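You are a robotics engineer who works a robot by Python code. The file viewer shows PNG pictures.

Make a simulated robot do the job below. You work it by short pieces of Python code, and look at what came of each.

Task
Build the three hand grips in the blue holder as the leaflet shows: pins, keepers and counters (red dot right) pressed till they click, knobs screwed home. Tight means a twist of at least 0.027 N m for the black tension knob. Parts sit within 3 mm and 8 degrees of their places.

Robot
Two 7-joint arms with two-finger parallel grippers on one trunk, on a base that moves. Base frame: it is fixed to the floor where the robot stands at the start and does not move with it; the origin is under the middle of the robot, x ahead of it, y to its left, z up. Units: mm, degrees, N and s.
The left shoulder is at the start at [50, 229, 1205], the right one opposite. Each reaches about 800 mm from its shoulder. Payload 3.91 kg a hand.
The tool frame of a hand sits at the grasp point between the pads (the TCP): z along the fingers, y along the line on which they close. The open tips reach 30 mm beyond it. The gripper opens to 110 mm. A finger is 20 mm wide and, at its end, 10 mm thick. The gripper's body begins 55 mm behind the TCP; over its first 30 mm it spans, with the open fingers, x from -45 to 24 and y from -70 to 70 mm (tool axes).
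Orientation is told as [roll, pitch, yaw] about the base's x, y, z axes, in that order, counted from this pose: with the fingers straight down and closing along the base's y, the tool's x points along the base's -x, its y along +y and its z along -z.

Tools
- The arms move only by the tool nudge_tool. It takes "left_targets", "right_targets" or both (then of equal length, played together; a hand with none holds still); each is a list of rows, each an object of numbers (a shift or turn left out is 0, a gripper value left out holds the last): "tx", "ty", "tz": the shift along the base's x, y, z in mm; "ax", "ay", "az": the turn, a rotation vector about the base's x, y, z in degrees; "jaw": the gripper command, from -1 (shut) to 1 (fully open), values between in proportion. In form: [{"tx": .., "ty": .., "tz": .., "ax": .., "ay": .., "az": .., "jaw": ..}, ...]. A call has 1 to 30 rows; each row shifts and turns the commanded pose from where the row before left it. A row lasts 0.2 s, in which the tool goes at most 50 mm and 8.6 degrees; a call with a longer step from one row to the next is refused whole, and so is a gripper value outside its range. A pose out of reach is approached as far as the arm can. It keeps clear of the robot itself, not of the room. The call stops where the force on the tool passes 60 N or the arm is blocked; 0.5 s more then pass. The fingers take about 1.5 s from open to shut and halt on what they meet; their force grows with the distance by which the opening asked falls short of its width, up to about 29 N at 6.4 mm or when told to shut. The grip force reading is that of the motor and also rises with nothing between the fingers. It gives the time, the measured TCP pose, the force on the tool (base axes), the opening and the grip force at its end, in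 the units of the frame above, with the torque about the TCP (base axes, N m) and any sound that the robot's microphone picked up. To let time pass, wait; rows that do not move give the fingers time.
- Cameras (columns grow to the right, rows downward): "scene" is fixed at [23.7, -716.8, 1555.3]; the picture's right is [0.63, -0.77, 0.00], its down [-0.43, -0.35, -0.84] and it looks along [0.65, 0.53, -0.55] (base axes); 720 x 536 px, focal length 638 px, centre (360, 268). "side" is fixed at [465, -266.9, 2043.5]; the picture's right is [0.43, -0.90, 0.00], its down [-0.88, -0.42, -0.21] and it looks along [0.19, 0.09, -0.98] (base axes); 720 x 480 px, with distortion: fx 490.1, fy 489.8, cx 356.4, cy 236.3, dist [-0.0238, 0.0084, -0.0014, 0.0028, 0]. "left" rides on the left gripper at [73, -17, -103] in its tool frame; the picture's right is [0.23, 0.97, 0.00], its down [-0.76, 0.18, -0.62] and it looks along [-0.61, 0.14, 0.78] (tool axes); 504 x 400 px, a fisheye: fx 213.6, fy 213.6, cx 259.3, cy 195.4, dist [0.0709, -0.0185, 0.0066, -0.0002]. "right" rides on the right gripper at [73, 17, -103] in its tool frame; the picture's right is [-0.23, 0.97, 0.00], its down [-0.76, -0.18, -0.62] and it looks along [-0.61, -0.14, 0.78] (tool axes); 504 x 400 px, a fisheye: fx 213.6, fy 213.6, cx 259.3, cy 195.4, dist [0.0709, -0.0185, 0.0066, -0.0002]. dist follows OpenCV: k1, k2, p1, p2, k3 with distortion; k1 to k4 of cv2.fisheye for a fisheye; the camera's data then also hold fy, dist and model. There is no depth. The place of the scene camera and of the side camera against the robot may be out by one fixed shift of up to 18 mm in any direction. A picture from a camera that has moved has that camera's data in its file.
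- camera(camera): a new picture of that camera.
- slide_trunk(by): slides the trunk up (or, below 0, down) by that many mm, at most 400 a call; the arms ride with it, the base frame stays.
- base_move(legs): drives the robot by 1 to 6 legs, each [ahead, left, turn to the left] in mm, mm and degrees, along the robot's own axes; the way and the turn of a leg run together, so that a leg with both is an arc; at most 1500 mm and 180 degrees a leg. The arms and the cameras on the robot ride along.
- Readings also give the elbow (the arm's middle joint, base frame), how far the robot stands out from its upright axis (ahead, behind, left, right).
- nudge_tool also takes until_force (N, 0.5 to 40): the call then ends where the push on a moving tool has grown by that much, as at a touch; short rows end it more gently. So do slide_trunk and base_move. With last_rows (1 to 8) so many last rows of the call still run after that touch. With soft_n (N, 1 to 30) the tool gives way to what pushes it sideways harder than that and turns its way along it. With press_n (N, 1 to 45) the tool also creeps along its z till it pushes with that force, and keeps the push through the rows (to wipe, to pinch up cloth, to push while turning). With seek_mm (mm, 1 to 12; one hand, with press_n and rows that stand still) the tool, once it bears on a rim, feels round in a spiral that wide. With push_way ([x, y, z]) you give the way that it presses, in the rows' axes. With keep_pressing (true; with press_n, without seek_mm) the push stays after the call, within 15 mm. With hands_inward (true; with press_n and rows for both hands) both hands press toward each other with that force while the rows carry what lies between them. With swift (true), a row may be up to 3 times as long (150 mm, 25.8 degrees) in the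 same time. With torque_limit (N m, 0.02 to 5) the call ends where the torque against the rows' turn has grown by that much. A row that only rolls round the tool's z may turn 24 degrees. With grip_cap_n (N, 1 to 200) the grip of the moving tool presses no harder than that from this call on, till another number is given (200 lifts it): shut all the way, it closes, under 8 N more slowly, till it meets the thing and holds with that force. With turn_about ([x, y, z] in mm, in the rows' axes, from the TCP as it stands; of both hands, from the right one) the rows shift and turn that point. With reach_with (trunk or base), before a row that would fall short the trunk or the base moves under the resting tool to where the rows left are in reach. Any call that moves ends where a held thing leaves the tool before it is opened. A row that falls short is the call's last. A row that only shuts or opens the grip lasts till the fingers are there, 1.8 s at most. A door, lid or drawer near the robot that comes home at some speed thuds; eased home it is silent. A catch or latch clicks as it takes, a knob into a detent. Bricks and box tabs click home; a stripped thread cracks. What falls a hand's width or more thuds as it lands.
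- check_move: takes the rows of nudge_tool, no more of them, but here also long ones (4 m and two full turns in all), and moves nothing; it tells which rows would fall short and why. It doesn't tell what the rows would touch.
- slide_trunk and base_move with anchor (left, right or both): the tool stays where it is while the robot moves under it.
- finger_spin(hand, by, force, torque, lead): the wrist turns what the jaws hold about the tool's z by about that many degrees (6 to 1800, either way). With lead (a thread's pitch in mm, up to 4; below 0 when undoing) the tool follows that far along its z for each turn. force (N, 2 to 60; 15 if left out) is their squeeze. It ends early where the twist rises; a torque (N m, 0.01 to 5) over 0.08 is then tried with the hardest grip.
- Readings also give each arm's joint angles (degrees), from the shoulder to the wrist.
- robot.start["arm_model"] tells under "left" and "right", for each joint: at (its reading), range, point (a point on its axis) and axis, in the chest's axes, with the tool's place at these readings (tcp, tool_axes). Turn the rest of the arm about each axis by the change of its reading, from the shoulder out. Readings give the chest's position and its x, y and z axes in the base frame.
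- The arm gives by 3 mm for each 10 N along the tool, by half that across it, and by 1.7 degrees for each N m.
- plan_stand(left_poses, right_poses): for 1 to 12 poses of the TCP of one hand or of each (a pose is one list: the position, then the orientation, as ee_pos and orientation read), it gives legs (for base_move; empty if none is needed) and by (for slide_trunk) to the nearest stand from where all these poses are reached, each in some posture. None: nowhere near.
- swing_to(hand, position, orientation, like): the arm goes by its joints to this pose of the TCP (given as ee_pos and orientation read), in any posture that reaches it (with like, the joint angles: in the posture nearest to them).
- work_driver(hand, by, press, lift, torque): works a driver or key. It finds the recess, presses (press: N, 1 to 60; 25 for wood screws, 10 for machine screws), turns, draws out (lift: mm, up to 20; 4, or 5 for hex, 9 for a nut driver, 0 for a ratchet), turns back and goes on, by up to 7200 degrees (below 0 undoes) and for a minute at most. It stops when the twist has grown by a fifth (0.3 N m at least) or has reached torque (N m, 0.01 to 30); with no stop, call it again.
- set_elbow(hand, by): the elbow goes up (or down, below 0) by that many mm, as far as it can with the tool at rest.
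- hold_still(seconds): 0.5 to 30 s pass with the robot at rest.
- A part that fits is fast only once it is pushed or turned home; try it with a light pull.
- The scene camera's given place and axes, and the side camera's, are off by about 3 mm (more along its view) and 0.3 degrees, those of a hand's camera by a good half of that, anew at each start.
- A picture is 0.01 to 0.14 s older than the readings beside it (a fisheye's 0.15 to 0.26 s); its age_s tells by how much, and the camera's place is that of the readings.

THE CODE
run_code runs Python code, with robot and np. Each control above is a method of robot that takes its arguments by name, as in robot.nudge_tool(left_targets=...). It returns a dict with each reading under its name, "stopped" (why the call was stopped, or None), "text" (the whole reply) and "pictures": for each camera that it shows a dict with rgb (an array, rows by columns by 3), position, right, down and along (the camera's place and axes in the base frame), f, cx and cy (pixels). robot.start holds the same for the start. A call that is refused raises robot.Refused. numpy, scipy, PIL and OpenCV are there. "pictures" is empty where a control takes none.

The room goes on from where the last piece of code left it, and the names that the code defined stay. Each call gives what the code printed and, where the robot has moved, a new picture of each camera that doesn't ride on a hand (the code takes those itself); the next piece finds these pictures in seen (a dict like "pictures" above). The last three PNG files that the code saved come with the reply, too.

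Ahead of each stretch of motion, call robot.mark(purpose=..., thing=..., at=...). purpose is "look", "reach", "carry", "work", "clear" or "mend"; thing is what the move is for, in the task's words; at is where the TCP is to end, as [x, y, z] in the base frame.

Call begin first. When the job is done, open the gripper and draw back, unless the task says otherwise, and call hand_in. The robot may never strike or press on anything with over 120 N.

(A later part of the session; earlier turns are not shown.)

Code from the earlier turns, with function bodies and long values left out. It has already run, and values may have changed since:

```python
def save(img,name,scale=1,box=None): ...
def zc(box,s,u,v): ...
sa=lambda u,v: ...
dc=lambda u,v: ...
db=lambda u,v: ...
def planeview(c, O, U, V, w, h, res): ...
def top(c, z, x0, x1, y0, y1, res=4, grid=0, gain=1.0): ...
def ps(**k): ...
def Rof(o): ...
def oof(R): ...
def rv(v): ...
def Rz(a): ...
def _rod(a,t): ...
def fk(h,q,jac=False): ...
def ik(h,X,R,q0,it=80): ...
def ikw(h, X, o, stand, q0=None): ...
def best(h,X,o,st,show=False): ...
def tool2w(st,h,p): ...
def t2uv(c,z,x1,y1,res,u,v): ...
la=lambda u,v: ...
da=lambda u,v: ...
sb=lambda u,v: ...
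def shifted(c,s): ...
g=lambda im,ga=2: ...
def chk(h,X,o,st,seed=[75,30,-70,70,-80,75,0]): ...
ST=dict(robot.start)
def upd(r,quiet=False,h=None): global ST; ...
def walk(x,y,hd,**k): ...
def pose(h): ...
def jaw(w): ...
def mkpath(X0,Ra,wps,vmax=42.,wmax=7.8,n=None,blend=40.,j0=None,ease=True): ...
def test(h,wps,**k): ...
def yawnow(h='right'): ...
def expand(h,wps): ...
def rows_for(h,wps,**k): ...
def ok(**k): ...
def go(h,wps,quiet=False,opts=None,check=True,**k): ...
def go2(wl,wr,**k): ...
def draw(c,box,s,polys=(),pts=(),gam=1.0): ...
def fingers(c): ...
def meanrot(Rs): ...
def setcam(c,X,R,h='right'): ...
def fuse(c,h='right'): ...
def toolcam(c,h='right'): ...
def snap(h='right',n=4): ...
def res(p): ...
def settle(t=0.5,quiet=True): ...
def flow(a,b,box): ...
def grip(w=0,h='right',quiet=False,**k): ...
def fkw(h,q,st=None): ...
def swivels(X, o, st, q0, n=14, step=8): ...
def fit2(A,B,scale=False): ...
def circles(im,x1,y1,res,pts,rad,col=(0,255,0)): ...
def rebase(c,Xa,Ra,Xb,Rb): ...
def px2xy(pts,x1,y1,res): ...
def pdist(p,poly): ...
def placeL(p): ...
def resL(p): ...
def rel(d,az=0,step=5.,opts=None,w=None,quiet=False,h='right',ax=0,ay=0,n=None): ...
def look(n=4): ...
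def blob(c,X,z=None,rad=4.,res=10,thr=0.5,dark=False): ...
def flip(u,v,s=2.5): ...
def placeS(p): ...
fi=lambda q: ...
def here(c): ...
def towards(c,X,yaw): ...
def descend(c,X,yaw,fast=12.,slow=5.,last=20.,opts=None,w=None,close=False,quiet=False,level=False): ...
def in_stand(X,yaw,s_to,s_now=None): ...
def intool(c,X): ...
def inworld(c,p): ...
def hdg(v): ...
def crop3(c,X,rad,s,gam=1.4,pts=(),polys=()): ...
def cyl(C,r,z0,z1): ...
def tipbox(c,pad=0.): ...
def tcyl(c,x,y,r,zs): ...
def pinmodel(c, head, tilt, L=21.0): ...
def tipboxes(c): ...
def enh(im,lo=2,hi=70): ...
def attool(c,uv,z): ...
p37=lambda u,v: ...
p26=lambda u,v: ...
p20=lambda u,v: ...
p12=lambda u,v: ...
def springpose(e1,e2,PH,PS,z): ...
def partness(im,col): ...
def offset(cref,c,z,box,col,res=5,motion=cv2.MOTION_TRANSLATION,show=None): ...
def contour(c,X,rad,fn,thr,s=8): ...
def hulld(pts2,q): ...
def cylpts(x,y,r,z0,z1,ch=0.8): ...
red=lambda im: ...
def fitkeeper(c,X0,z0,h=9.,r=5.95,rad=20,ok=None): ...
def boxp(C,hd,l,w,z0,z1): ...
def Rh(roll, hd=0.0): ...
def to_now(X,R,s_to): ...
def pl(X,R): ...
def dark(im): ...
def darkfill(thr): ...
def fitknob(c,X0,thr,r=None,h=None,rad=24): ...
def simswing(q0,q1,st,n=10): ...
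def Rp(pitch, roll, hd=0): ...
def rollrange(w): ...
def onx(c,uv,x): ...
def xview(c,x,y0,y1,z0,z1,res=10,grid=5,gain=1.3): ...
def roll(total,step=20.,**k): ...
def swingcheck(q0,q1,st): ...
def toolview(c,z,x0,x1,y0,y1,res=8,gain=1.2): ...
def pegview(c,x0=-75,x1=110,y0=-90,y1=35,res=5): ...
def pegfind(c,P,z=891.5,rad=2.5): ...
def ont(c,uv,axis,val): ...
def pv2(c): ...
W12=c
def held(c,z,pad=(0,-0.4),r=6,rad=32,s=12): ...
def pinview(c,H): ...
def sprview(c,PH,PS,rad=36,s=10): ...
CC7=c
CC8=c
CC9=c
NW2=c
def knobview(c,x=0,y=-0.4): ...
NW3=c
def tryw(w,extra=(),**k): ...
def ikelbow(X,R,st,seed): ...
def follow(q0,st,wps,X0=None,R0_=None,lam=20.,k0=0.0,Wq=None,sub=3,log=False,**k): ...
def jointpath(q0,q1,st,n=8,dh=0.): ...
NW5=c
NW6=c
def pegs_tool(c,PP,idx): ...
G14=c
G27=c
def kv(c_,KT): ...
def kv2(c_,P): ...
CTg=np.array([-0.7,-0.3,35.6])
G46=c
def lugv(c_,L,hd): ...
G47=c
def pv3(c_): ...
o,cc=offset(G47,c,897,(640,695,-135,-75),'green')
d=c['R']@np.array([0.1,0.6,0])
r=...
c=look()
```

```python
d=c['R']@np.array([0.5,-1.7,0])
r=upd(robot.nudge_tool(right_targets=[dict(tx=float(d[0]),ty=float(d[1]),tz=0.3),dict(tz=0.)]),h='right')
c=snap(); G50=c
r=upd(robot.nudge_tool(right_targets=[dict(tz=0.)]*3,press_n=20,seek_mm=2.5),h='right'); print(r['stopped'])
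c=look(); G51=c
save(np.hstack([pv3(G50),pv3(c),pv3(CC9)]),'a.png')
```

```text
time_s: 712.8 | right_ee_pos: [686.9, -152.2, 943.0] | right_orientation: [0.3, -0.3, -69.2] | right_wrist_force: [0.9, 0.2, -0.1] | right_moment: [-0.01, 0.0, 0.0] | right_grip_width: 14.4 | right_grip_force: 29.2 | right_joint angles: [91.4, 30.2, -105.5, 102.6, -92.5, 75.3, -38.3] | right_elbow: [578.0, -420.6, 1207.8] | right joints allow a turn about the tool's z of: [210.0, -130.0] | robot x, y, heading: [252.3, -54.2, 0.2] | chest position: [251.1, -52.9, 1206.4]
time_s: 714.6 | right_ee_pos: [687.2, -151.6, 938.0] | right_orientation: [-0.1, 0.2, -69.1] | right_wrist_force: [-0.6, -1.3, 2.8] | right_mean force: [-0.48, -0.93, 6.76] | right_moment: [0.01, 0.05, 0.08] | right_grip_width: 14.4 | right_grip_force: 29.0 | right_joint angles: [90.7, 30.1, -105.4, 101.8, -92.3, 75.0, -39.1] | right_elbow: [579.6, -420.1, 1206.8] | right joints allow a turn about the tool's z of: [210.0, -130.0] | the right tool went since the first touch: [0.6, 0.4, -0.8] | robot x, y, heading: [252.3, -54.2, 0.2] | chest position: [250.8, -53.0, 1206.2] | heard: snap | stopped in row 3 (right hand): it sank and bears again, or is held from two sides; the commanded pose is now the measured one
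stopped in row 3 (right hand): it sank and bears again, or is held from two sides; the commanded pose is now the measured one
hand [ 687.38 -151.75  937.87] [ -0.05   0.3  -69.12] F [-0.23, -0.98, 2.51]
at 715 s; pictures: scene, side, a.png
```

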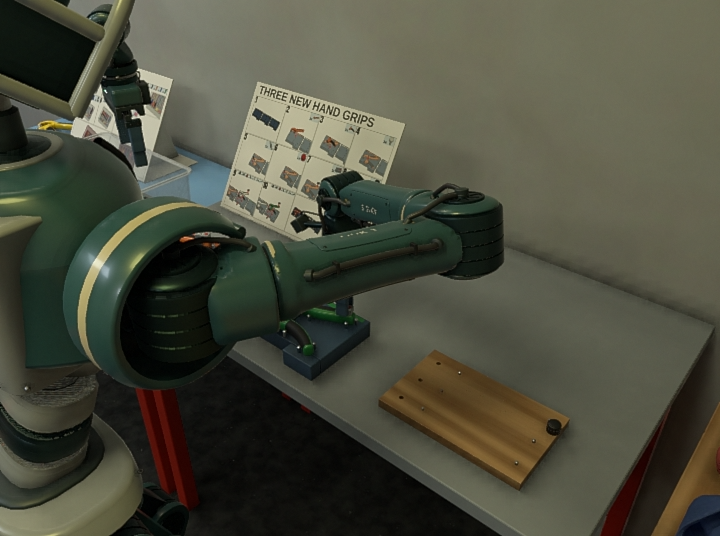

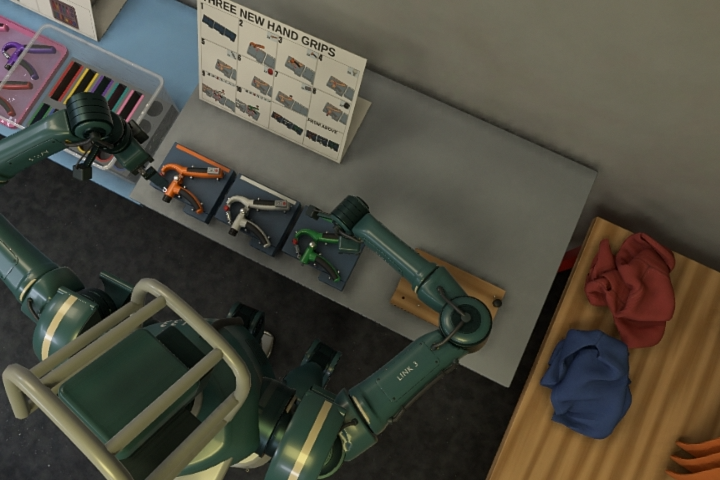

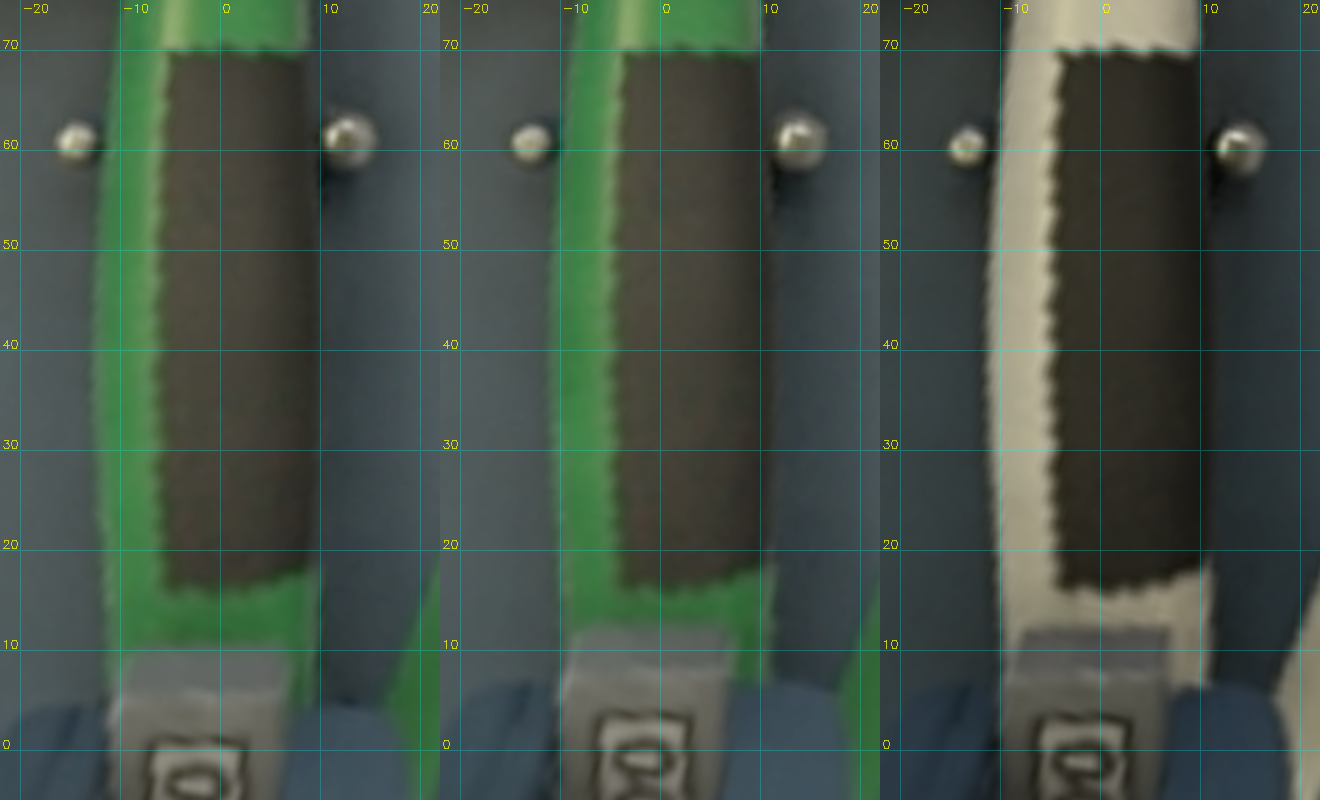

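```python
robot.mark(purpose='clear',thing='counter',at=[687.,-152.,975.])
r=upd(robot.nudge_tool(right_targets=[dict(tz=0.6),dict(jaw=jaw(21))]),h='right')
c=snap(); X=c['X']
robot.mark(purpose='reach',thing='knob',at=[699.3,-530.6,898.5])
w=[([X[0],X[1],978],[0,0,-69.1]),([698,-492,968],[0,0,-131],30),([699.3,-530.2,932],[0,0,-136],30)]
r=go('right',w,vmax=38,blend=25)
c=look(); G52=c
k,e=fitknob(c,[699.3,-530.6],53); print(k,e)
im,o_=crop3(c,np.r_[k[:2],870],34,10,gam=1.8,polys=cyl(k,9.7,863.8,877.8)); save(im,'a.png')
D4=snap('side',4)
save(top(D4,895,560,720,-180,0,res=6,grid=10,gain=1.3),'b.png')
for n in ['NW1','NW2','NW3','NW4']:
    if n in globals(): print(n,globals()[n]['X'],oof(globals()[n]['R']),globals()[n]['w'])
```

```text
time_s: 715.7 | right_ee_pos: [688.7, -151.7, 937.8] | right_orientation: [0.0, 0.3, -69.1] | right_wrist_force: [0.4, -0.7, 0.2] | right_moment: [-0.01, -0.02, 0.0] | right_grip_width: 21.3 | right_grip_force: 0.1 | right_joint angles: [90.7, 30.4, -105.4, 101.8, -92.3, 74.9, -39.3] | right_elbow: [577.9, -421.7, 1205.0] | right joints allow a turn about the tool's z of: [210.0, -130.0] | robot x, y, heading: [252.3, -54.2, 0.2] | chest position: [251.2, -52.9, 1206.4]
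time_s: 718.8 | right_ee_pos: [698.0, -530.0, 931.6] | right_orientation: [-0.3, 0.0, -136.2] | right_wrist_force: [0.0, -0.4, 0.6] | right_moment: [0.0, 0.01, 0.02] | right_grip_width: 30.5 | right_grip_force: 0.0 | right_joint angles: [91.9, 72.2, -108.3, 84.6, -87.6, 73.8, -32.1] | right_elbow: [410.1, -571.3, 1204.1] | right joints allow a turn about the tool's z of: [200.0, -140.0] | robot x, y, heading: [252.3, -54.2, 0.2] | chest position: [251.1, -52.9, 1206.8]
hand [ 697.91 -530.59  931.97] [  -0.28   -0.04 -136.09] F [0.21, 0.19, -0.33]
[ 699.48 -531.03    9.47   16.54] 0.21331663083969943
NW1 [ 623.16 -356.01  935.95] [   0.26    0.25 -141.16] 30.4
NW2 [ 627.98 -353.43  899.45] [   0.25    0.27 -141.1 ] 30.4
NW3 [ 628.34 -353.92  899.59] [   0.25    0.28 -141.1 ] 18.2
NW4 [515.15 118.53 894.96] [ 90.06  74.73 -90.28] 18.2
at 719 s; pictures: scene, side, a.png, b.png
```

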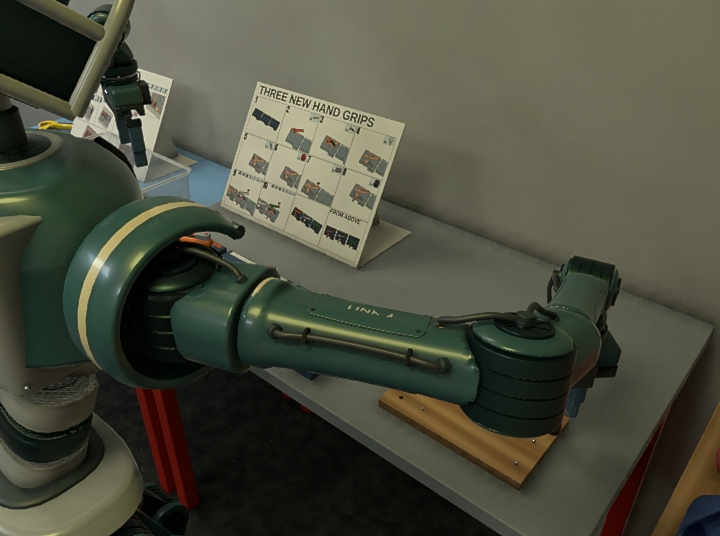

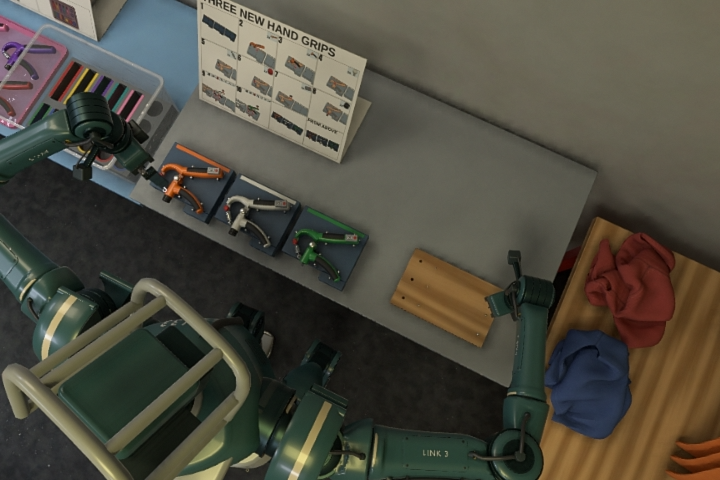

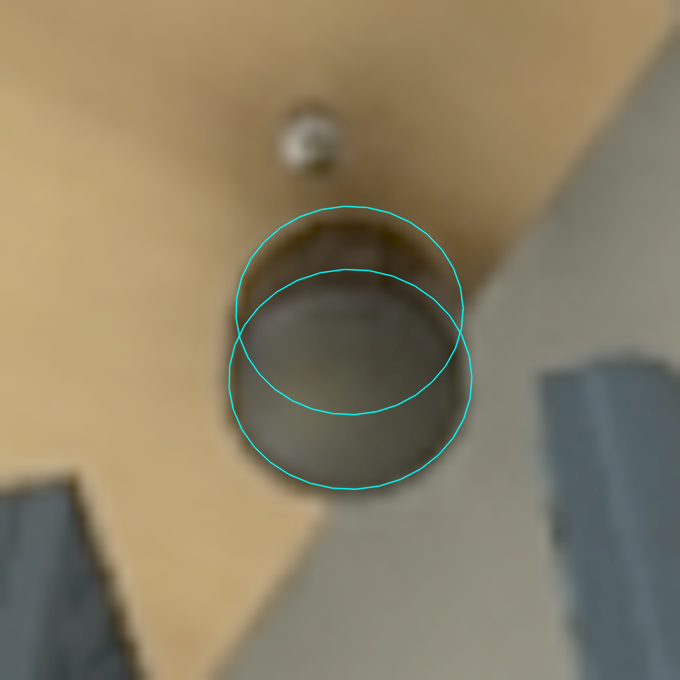

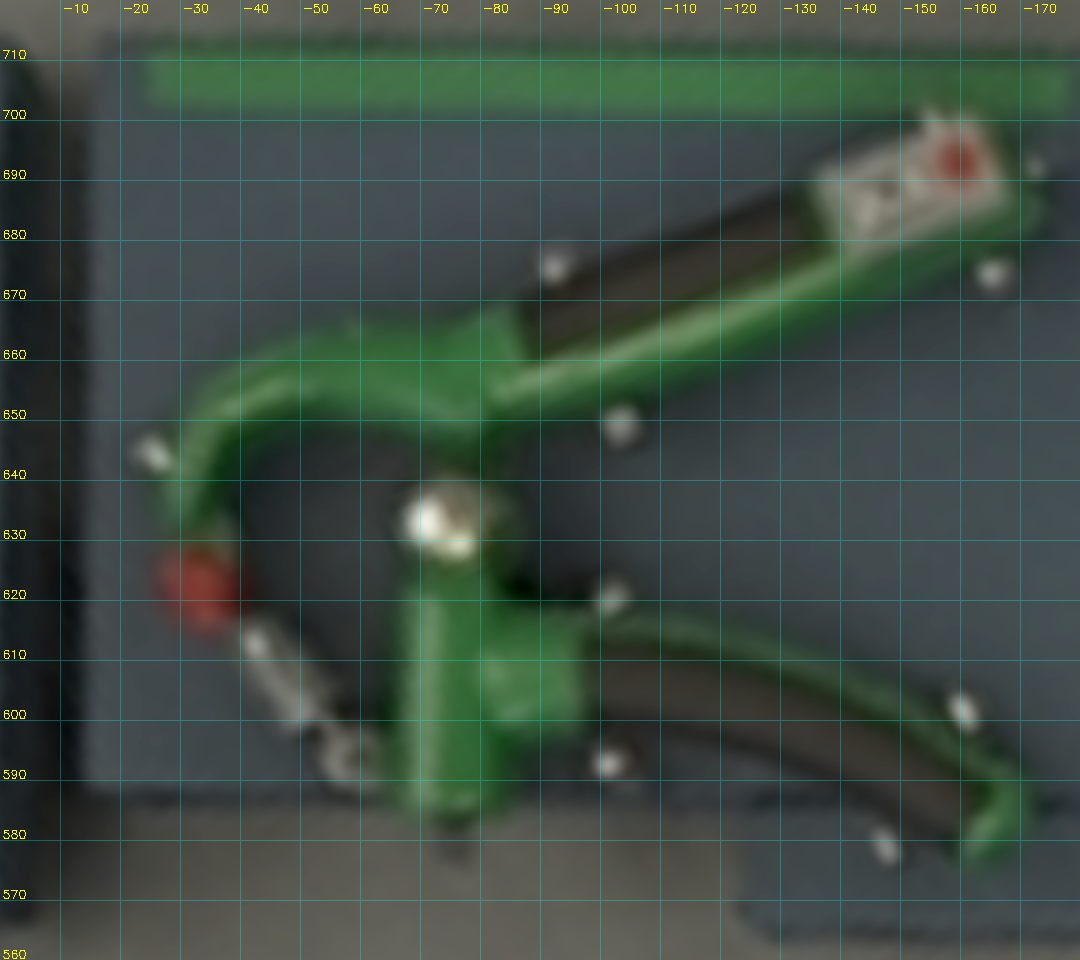

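```python
kk=np.r_[k[:2],0]+c['R']@np.array([-0.8,-0.1,0]); T=kk-c['R']@np.array([0,-0.4,0]); T[2]=899.3
T[:2]+=(c['X'][:2]-[699.3,-530.2])*0.5; print(T)
r=descend(c,T,-136,fast=10,slow=5,last=10)
c=look(); G53=c
save(np.hstack([knobview(c),knobview(NW2)]),'a.png')
```

```text
[ 698.42 -531.99  899.3 ]
time_s: 720.6 | right_ee_pos: [697.4, -530.1, 898.5] | right_orientation: [-0.2, -0.1, -136.1] | right_wrist_force: [-0.4, -0.2, -0.1] | right_moment: [0.03, -0.02, 0.03] | right_grip_width: 30.5 | right_grip_force: 0.1 | right_joint angles: [87.6, 70.7, -109.1, 82.6, -87.8, 69.0, -32.4] | right_elbow: [423.1, -570.3, 1197.5] | right joints allow a turn about the tool's z of: [200.0, -140.0] | robot x, y, heading: [252.3, -54.2, 0.2] | chest position: [251.2, -52.9, 1206.8]
hand [ 697.76 -530.81  898.65] [  -0.2    -0.1  -136.11] F [-0.13, 0.26, 0.08]
at 721 s; pictures: scene, side, a.png
```

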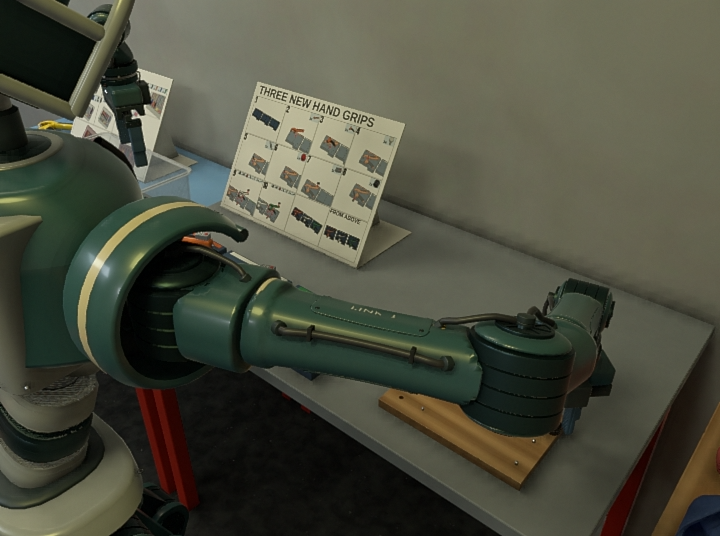

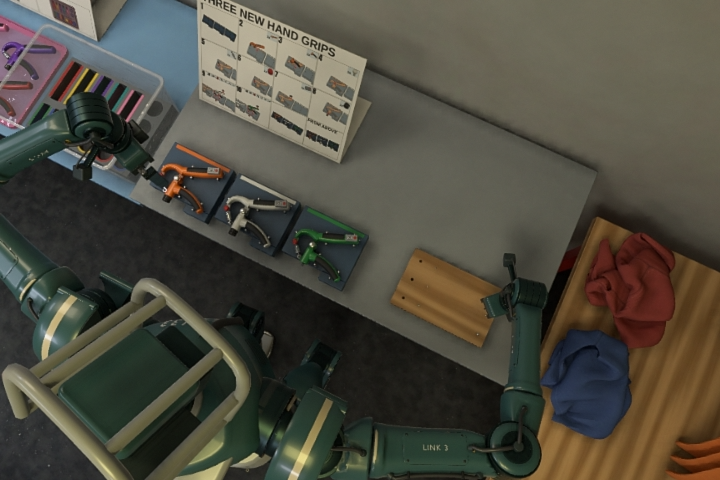

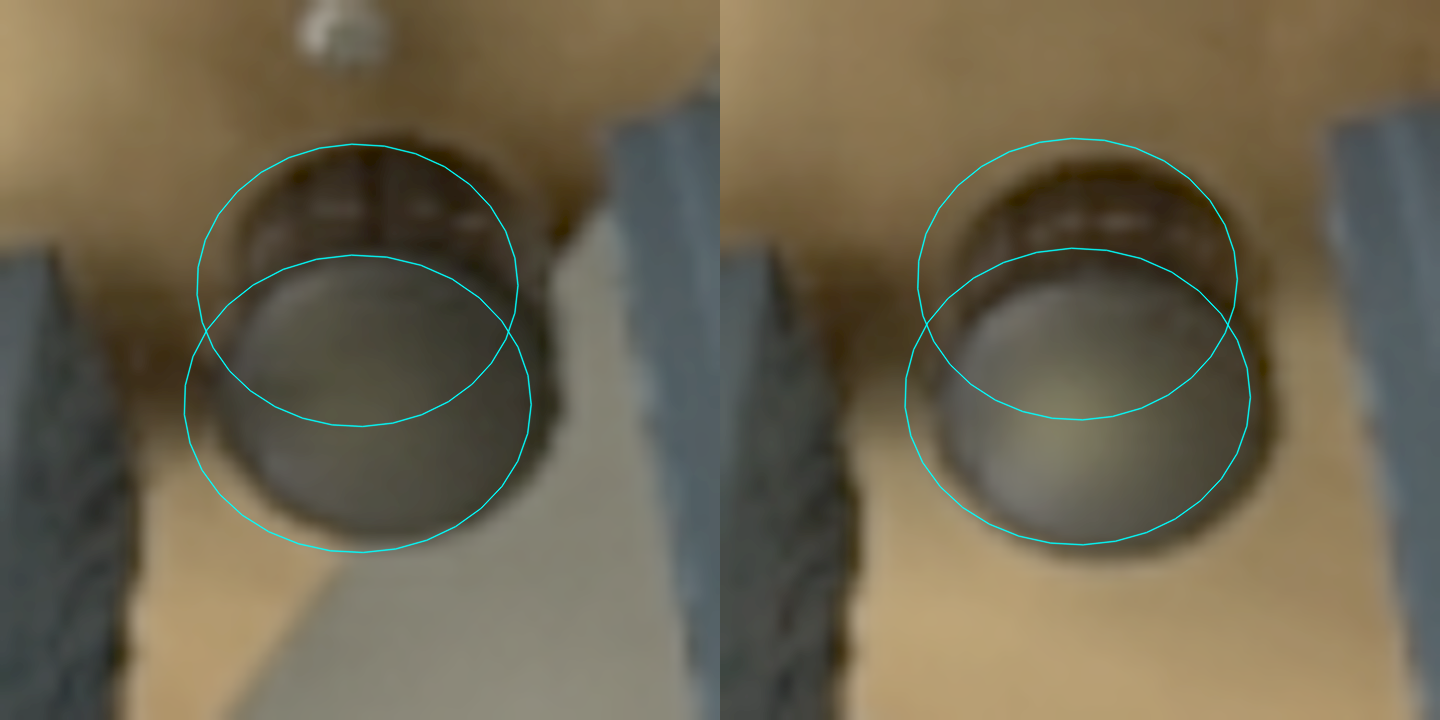

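```python
r=grip(0)
c=look(); G54=c
save(np.hstack([knobview(c),knobview(NW3)]),'a.png')
im=top(G27,892.5,570,600,-88,-58,res=16,grid=5,gain=1.5); im2=top(G14,892.5,570,600,-88,-58,res=16,grid=5,gain=1.5); im3=top(W12,892.5,572.8,602.8,102,132,res=16,grid=5,gain=1.2)
save(np.hstack([im,im2,im3]),'b.png')
X=c['X']
robot.mark(purpose='carry',thing='knob',at=[546.,-71.5,893.])
w=[([X[0],X[1],945],[0,0,-136]),([692,-466,1000],[0,0,-130])]
test('right',w,vmax=30)
```

```text
time_s: 721.8 | right_ee_pos: [697.5, -530.0, 898.8] | right_orientation: [-0.2, -0.1, -136.1] | right_wrist_force: [0.2, 0.5, 0.5] | right_mean force: [0.01, 0.28, 0.18] | right_moment: [0.01, 0.01, 0.0] | right_grip_width: 19.0 | right_grip_force: 28.5 | right_joint angles: [87.7, 70.7, -109.0, 82.6, -87.8, 69.0, -32.4] | right_elbow: [423.1, -570.3, 1197.5] | right joints allow a turn about the tool's z of: [200.0, -140.0] | robot x, y, heading: [252.3, -54.2, 0.2] | chest position: [251.1, -52.9, 1206.8]
hand [ 697.76 -530.81  898.75] [  -0.2    -0.11 -136.11] F [0.05, 0.08, 0.32]
6 rows: every row is in reach
at 722 s; pictures: scene, side, a.png, b.png
```

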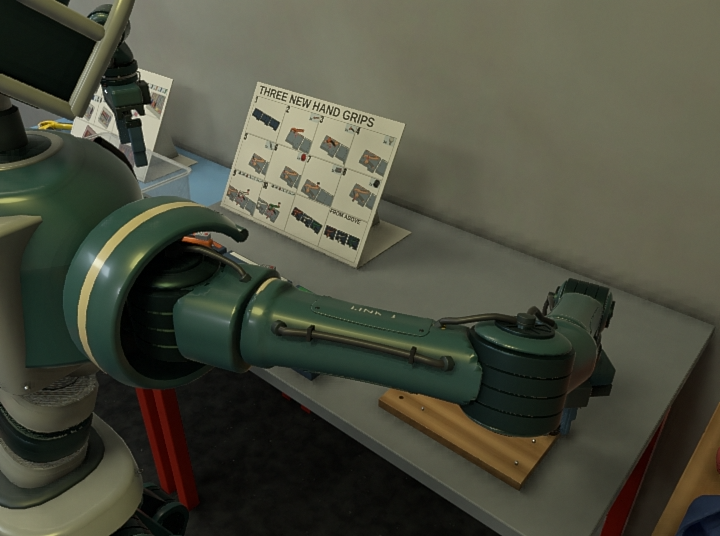

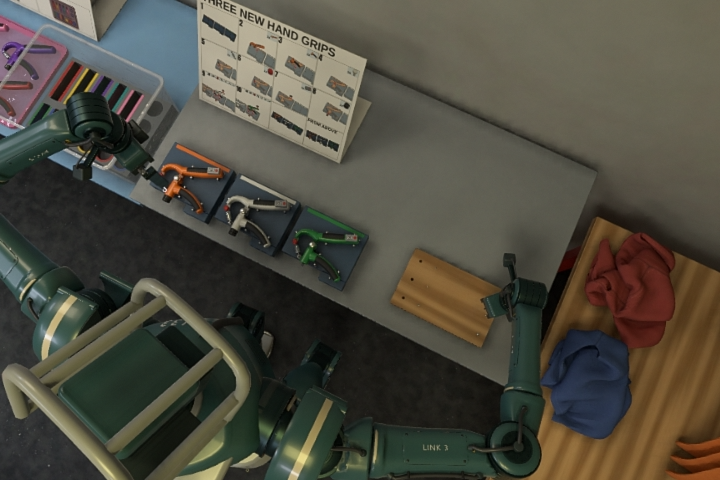

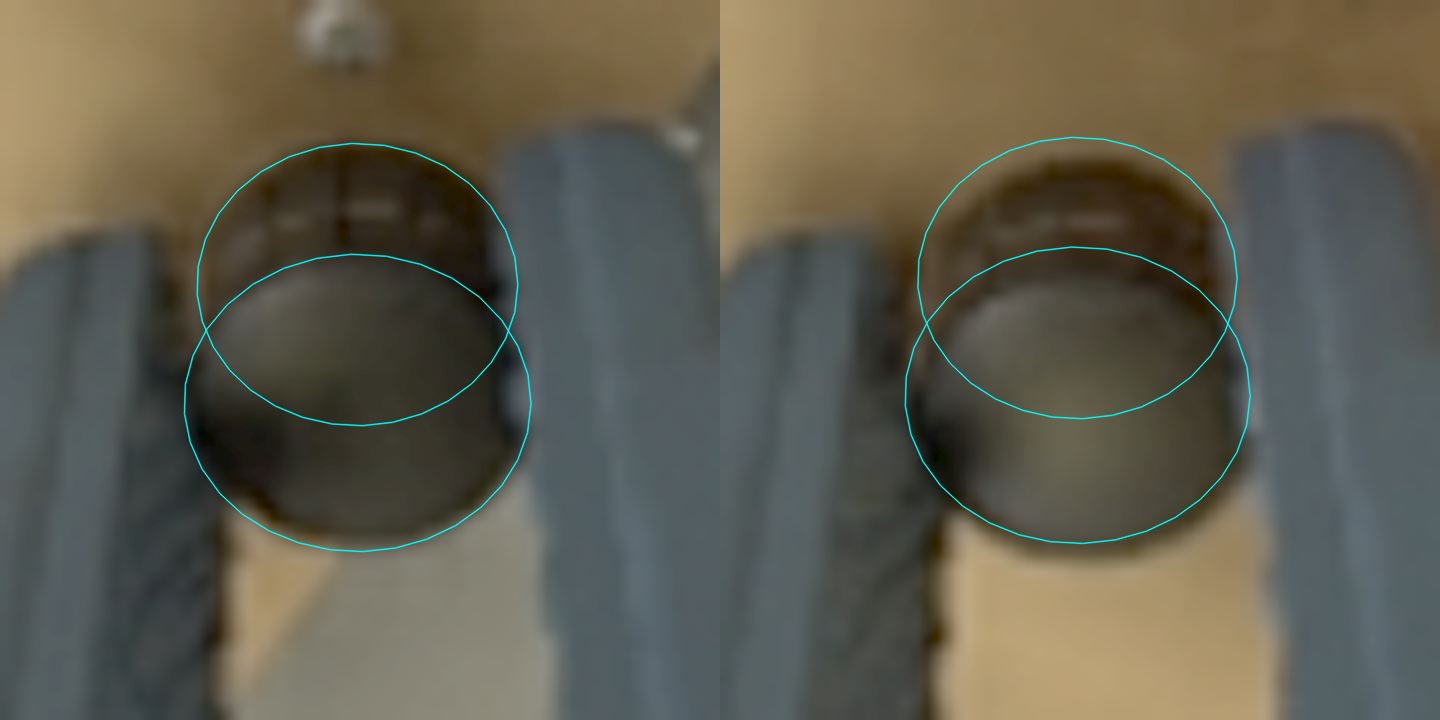

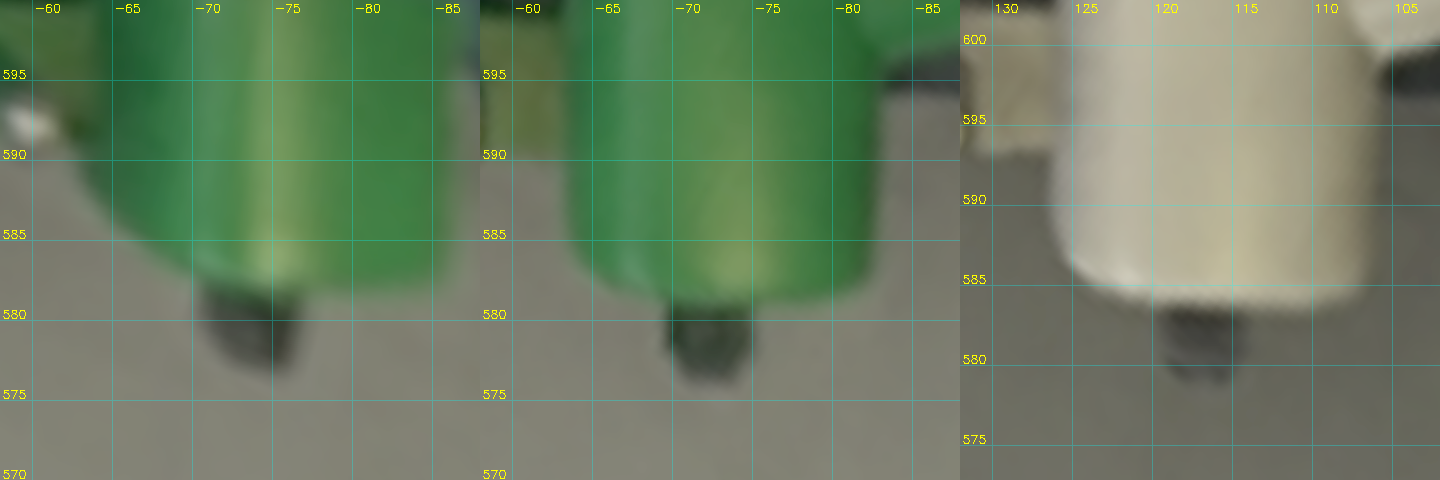

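```python
r=go('right',w,vmax=30)
r=walk(25,-20,0)
st=tuple(ST['robot x, y, heading'])+(ST['chest position'][2],)
q0=ST['right_joint angles']; ys=-71.5
q1=chk('right',[490,ys-33,948],Rh(-15),st,seed=[40,25,-85,105,-50,-75,-100])
w=jointpath(q0,q1,st,dh=4)+[([503,ys-2,906],Rh(-15)),([512,ys,893.5],Rh(-15,-0.5))]
print(tryw(w,[dict(tx=36.),dict(ax=120.),dict(ax=120.)],vmax=40,wmax=7.5))
simswing(q0,q1,st,8)
```

```text
time_s: 724.2 | right_ee_pos: [693.0, -468.6, 1000.1] | right_orientation: [0.0, 0.2, -129.8] | right_wrist_force: [0.3, 0.4, 0.4] | right_moment: [-0.03, 0.02, -0.02] | right_grip_width: 18.7 | right_grip_force: 28.8 | right_joint angles: [98.7, 72.6, -104.2, 97.3, -88.2, 83.6, -25.9] | right_elbow: [409.5, -570.8, 1224.1] | right joints allow a turn about the tool's z of: [190.0, -140.0] | robot x, y, heading: [252.3, -54.2, 0.2] | chest position: [250.9, -54.2, 1211.6]
time_s: 726.2 | left_ee_pos: [389.4, 314.2, 1129.9] | left_orientation: [-0.2, 0.0, -21.5] | left_wrist_force: [-0.1, -0.6, -0.3] | left_moment: [0.01, 0.0, -0.02] | left_grip_width: 110.2 | left_grip_force: 0.1 | left_joint angles: [115.9, 75.8, -96.9, 119.2, -75.3, 102.7, -156.6] | left_elbow: [171.5, 512.2, 1251.7] | right_ee_pos: [468.3, -432.8, 1001.1] | right_orientation: [0.2, 0.1, -130.2] | right_wrist_force: [-0.6, -0.1, -0.1] | right_moment: [0.01, 0.02, 0.01] | right_grip_width: 18.7 | right_grip_force: 28.7 | right_joint angles: [98.7, 72.6, -104.2, 97.3, -88.3, 83.6, -25.9] | right_elbow: [187.6, -533.8, 1220.2] | robot x, y, heading: [27.8, -16.2, -0.3] | chest position: [30.3, -16.6, 1211.0]
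[ 490. -104.  948.] [ 90.  75. -90.] [  22.44   29.79  -69.8   112.39  -58.26  -70.23 -106.77] 0.0 31.6 [ 188.61 -383.72  956.36]
(25, 'OK')
0.0 [ 467. -433. 1001.] tip [ 468. -433.  967.] cam [ 538. -375. 1097.] wrist [ 467. -433. 1191.] elbow [ 186. -536. 1223.]
0.1 [ 505. -340.  968.] tip [ 510. -332.  936.] cam [ 540. -291. 1086.] wrist [ 474. -386. 1150.] elbow [ 213. -524. 1206.]
0.2 [ 523. -244.  951.] tip [ 532. -227.  923.] cam [ 526. -221. 1081.] wrist [ 471. -338. 1107.] elbow [ 236. -510. 1180.]
0.4 [ 527. -156.  951.] tip [ 539. -132.  930.] cam [ 502. -168. 1080.] wrist [ 458. -292. 1065.] elbow [ 252. -494. 1147.]
0.5 [525. -91. 964.] tip [541. -63. 953.] cam [ 475. -132. 1079.] wrist [ 436. -247. 1027.] elbow [ 259. -475. 1109.]
0.6 [522. -55. 982.] tip [543. -28. 979.] cam [ 450. -111. 1077.] wrist [ 407. -205.  996.] elbow [ 256. -455. 1068.]
0.8 [521. -50. 990.] tip [547. -29. 993.] cam [ 429.  -99. 1070.] wrist [ 372. -167.  972.] elbow [ 243. -433. 1028.]
0.9 [513. -69. 980.] tip [545. -58. 984.] cam [ 411.  -96. 1058.] wrist [ 336. -133.  956.] elbow [ 221. -409.  989.]
1.0 [ 490. -104.  948.] tip [ 524. -105.  948.] cam [ 395.  -98. 1039.] wrist [ 300. -105.  948.] elbow [ 189. -384.  956.]
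at 726 s; pictures: scene, side
```

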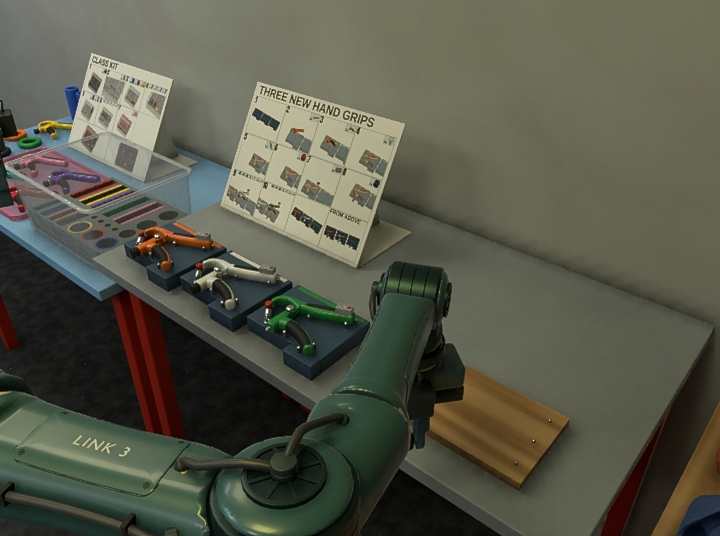

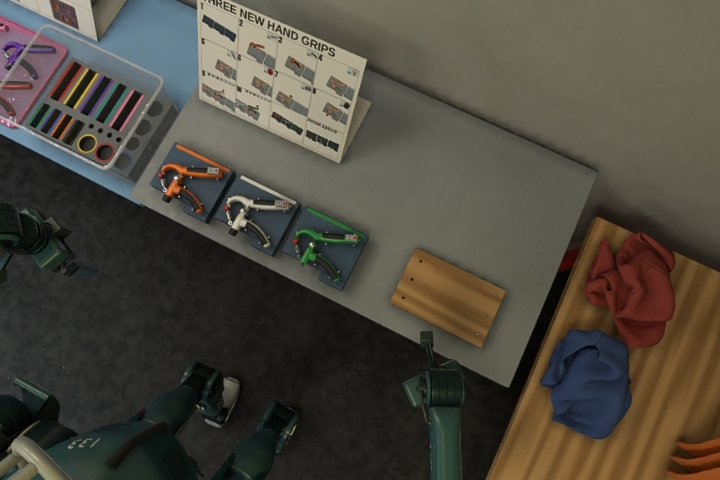

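```python
r=go('right',w,vmax=40,wmax=7.5)
if not r['stopped']:
    r=upd(robot.set_elbow(hand='right',by=80),h='right')
c=look(); G55=c
S=np.array([579.1,-71.5,892.5]); KF=np.array([0.2,-0.5,35.0])
print(intool(c,S))
im,o_=crop3(c,S,40,10,pts=[S],polys=tcyl(c,KF[0],KF[1],9.7,[35,21]))
save(im,'a.png')
save(np.hstack([xview(c,579.1,-89.8,-53.8,880,910,res=20,gain=1.6),xview(NW5,582,100,136,880,910,res=20)]),'b.png')
```

```text
time_s: 731.6 | right_ee_pos: [513.1, -70.8, 892.3] | right_orientation: [90.0, 74.9, -90.3] | right_wrist_force: [-0.2, -1.0, -0.5] | right_moment: [-0.03, 0.02, 0.0] | right_grip_width: 18.7 | right_grip_force: 28.9 | right_joint angles: [11.4, 15.8, -56.8, 96.0, -72.4, -56.0, -104.1] | right_elbow: [149.3, -313.5, 912.9] | right joints allow a turn about the tool's z of: [210.0, -70.0] | robot x, y, heading: [27.3, -16.2, -0.3] | chest position: [30.2, -16.6, 1210.7]
time_s: 733.1 | right_ee_pos: [513.3, -70.7, 892.6] | right_orientation: [90.0, 74.9, -90.4] | right_wrist_force: [0.1, -0.2, -0.7] | right_moment: [0.03, 0.01, 0.02] | right_grip_width: 18.7 | right_grip_force: 29.6 | right_joint angles: [44.3, 22.7, -98.6, 95.9, -48.7, -84.7, -87.1] | right_elbow: [280.0, -348.1, 1000.8] | robot x, y, heading: [27.3, -16.2, -0.3] | chest position: [30.1, -16.6, 1211.3]
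hand [513.28 -70.57 892.28] [ 89.91  74.89 -90.37] F [0.04, -0.04, 0.18]
[ 0.08  0.65 65.83]
at 734 s; pictures: scene, side, a.png, b.png
```

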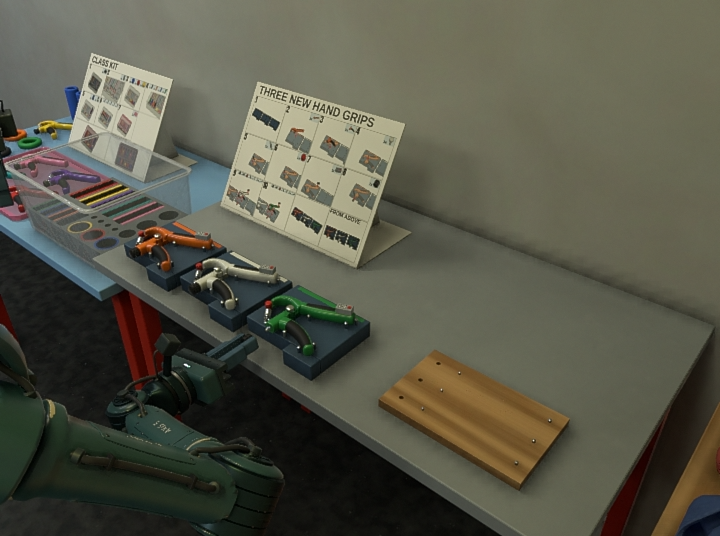

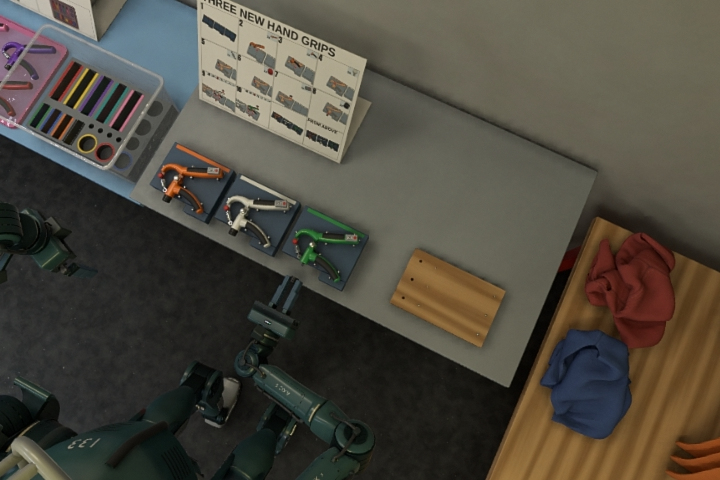

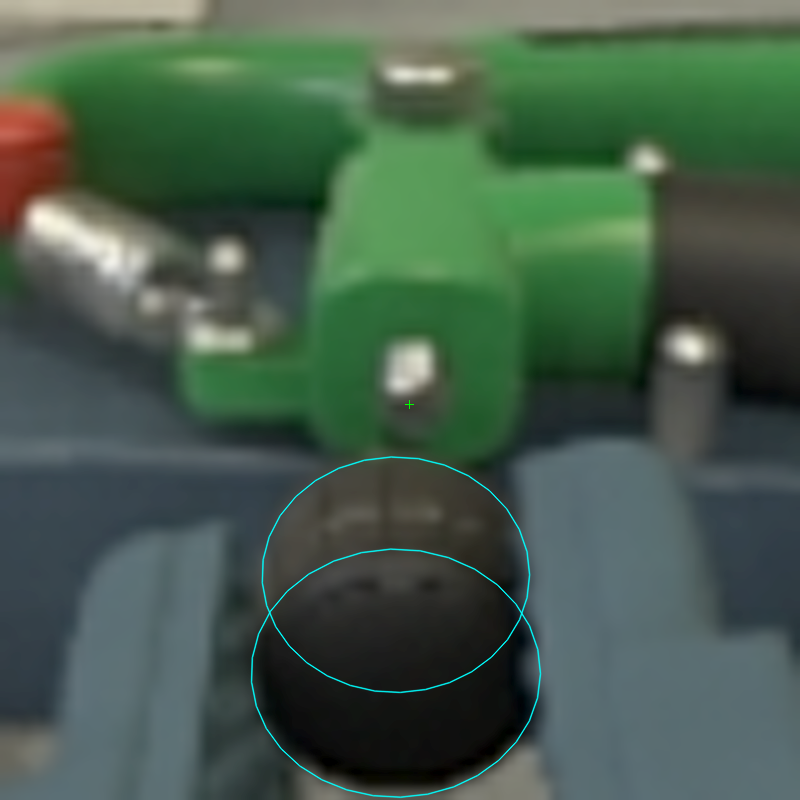

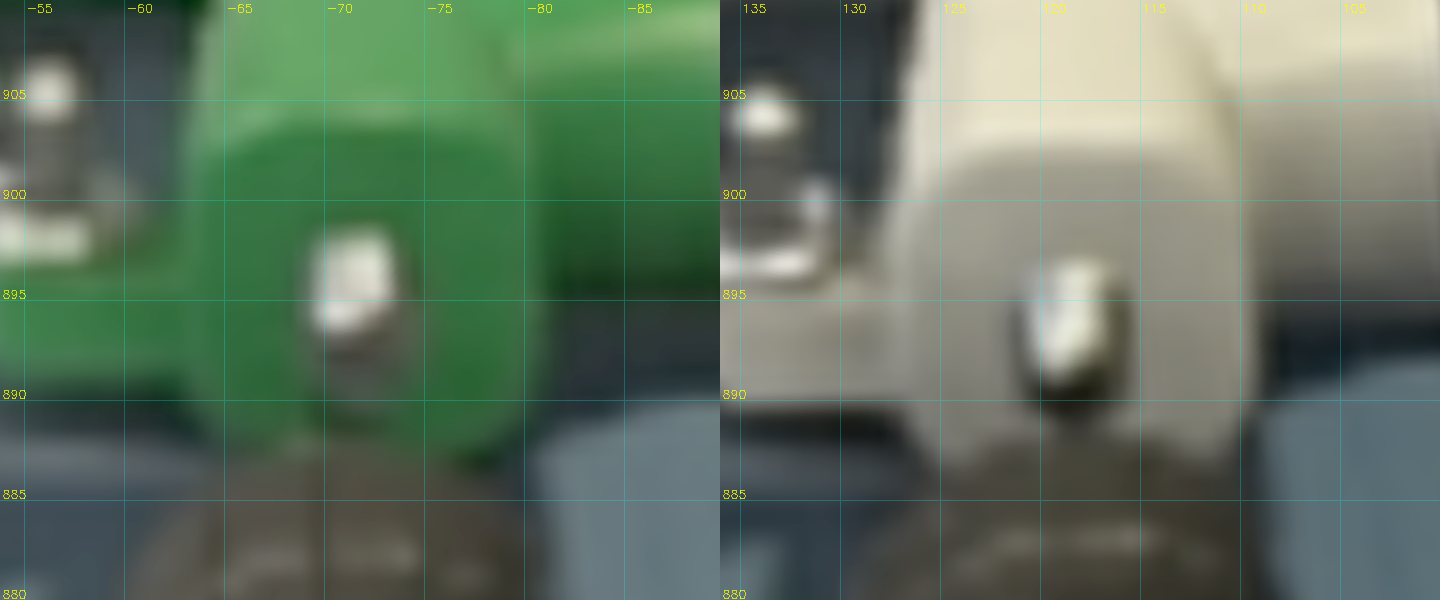

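```python
S=np.array([579.6,-71.8,893.2]); KF=np.array([0.4,-0.5,35.0])
Xt=S-[3.5,0,0]-c['R']@KF
d=Xt-c['X']; print(Xt,d)
rows=[dict(tx=float(d[0]*0.4),ty=float(d[1]),tz=float(d[2])),dict(tx=float(d[0]*0.4)),dict(tx=float(d[0]*0.2))]
r=upd(robot.nudge_tool(right_targets=rows),h='right')
c=look(); G56=c
print('face',inworld(c,KF),'S in tool',intool(c,S))
im,o_=crop3(c,S,40,10,pts=[S],polys=tcyl(c,KF[0],KF[1],9.7,[35,21]))
save(im,'a.png')
save(np.hstack([xview(c,585.6,-89.8,-53.8,880,910,res=13,gain=1.6),xview(G55,585.6,-89.8,-53.8,880,910,res=13,gain=1.6),xview(NW6,588,100,136,880,910,res=13)]),'b.png')
```

```text
[541.1  -72.21 892.96] [27.82 -1.64  0.68]
time_s: 734.7 | right_ee_pos: [541.5, -73.0, 894.2] | right_orientation: [89.9, 74.9, -90.3] | right_wrist_force: [-0.1, -0.5, 0.1] | right_moment: [-0.02, 0.0, -0.02] | right_grip_width: 18.7 | right_grip_force: 29.1 | right_joint angles: [45.9, 22.0, -96.9, 92.0, -47.1, -80.7, -86.0] | right_elbow: [288.2, -345.4, 1004.3] | right joints allow a turn about the tool's z of: [280.0, -120.0] | robot x, y, heading: [27.3, -16.2, -0.3] | chest position: [30.2, -16.6, 1211.3]
hand [541.03 -73.04 893.55] [ 89.6   74.8  -90.57] F [-0.3, -0.09, -0.11]
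face [576.03 -72.56 893.74] S in tool [ 0.08 -1.39 38.57]
at 735 s; pictures: scene, side, a.png, b.png
```

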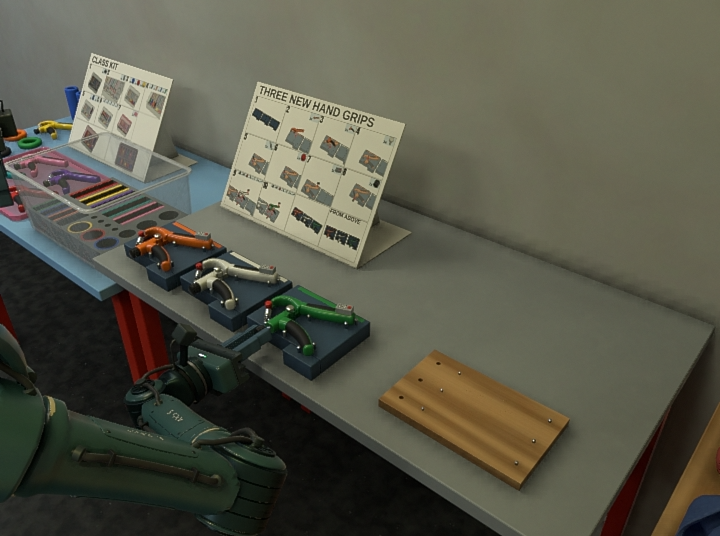

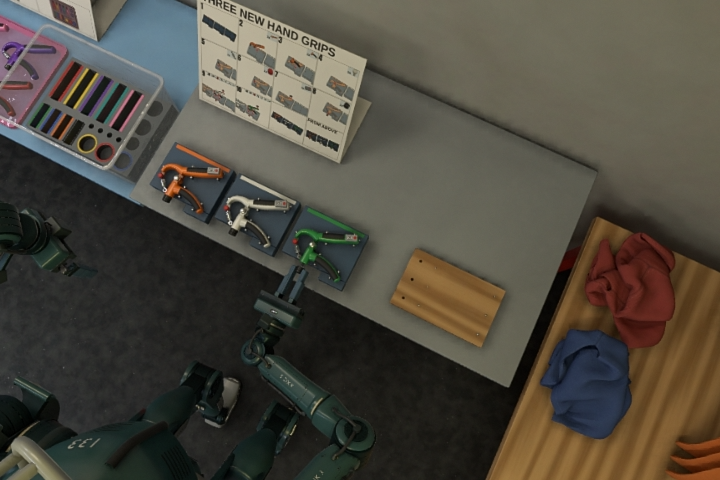

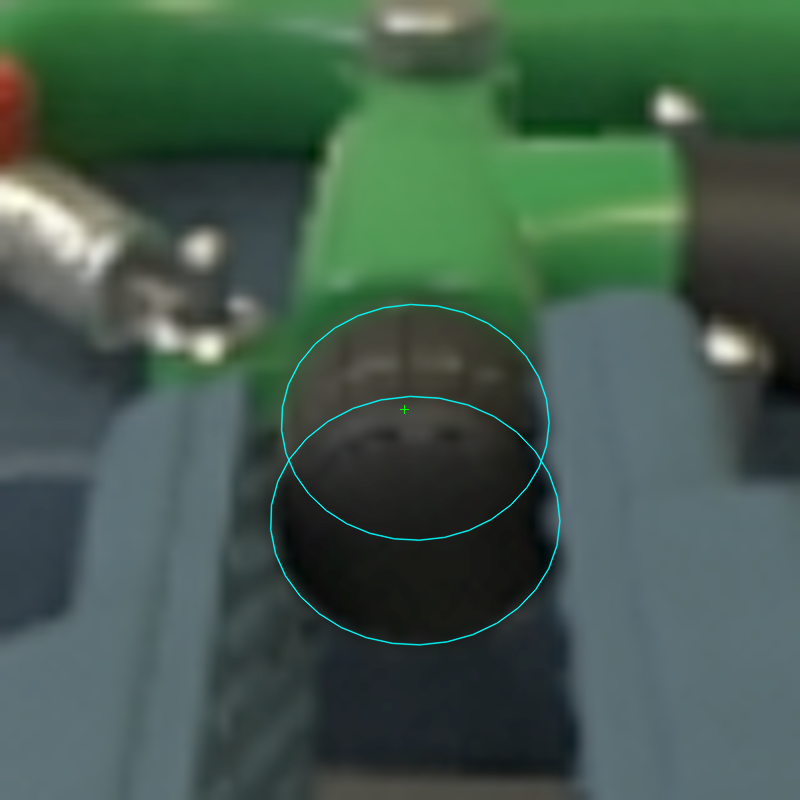

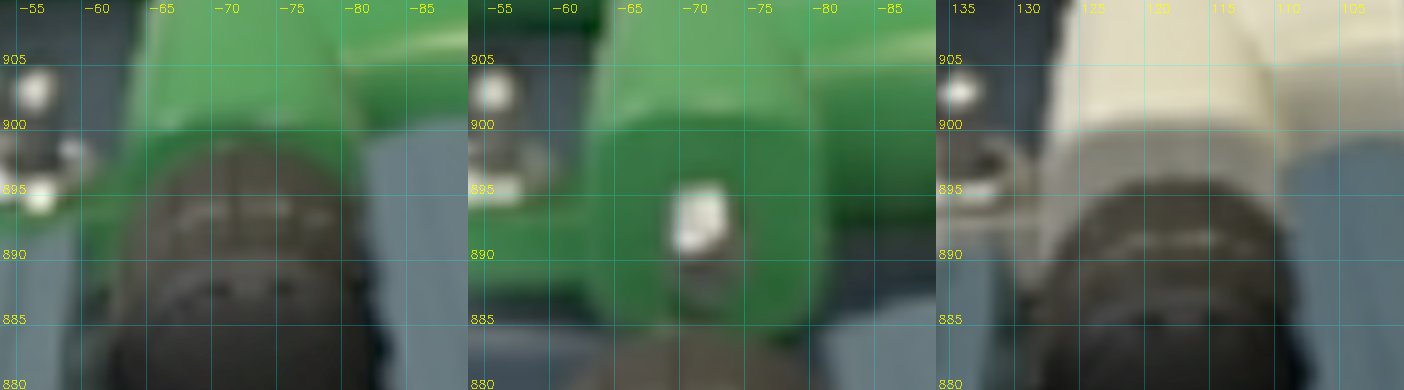

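```python
robot.mark(purpose='work',thing='knob',at=[548,-72.5,892])
r=upd(robot.nudge_tool(right_targets=[dict(tx=1.0,ty=0.2,tz=-1.5),dict(tx=0.8)],until_force=3),h='right')
c=snap(); G57=c
print('face',inworld(c,KF))
save(np.hstack([xview(c,585.6,-89.8,-53.8,880,910,res=19,gain=1.6),xview(NW6,588,100,136,880,910,res=19)]),'b.png')
```

```text
time_s: 736.1 | right_ee_pos: [542.5, -73.2, 892.8] | right_orientation: [89.9, 74.8, -90.3] | right_wrist_force: [-0.2, -0.3, 0.5] | right_moment: [0.0, -0.05, -0.01] | right_grip_width: 18.7 | right_grip_force: 29.0 | right_joint angles: [45.8, 21.9, -96.9, 91.4, -47.2, -80.4, -85.7] | right_elbow: [287.7, -342.4, 1005.3] | right joints allow a turn about the tool's z of: [280.0, -120.0] | robot x, y, heading: [27.3, -16.2, -0.3] | chest position: [30.3, -16.6, 1211.3]
face [577.38 -73.05 892.71]
at 736 s; pictures: scene, side, b.png
```

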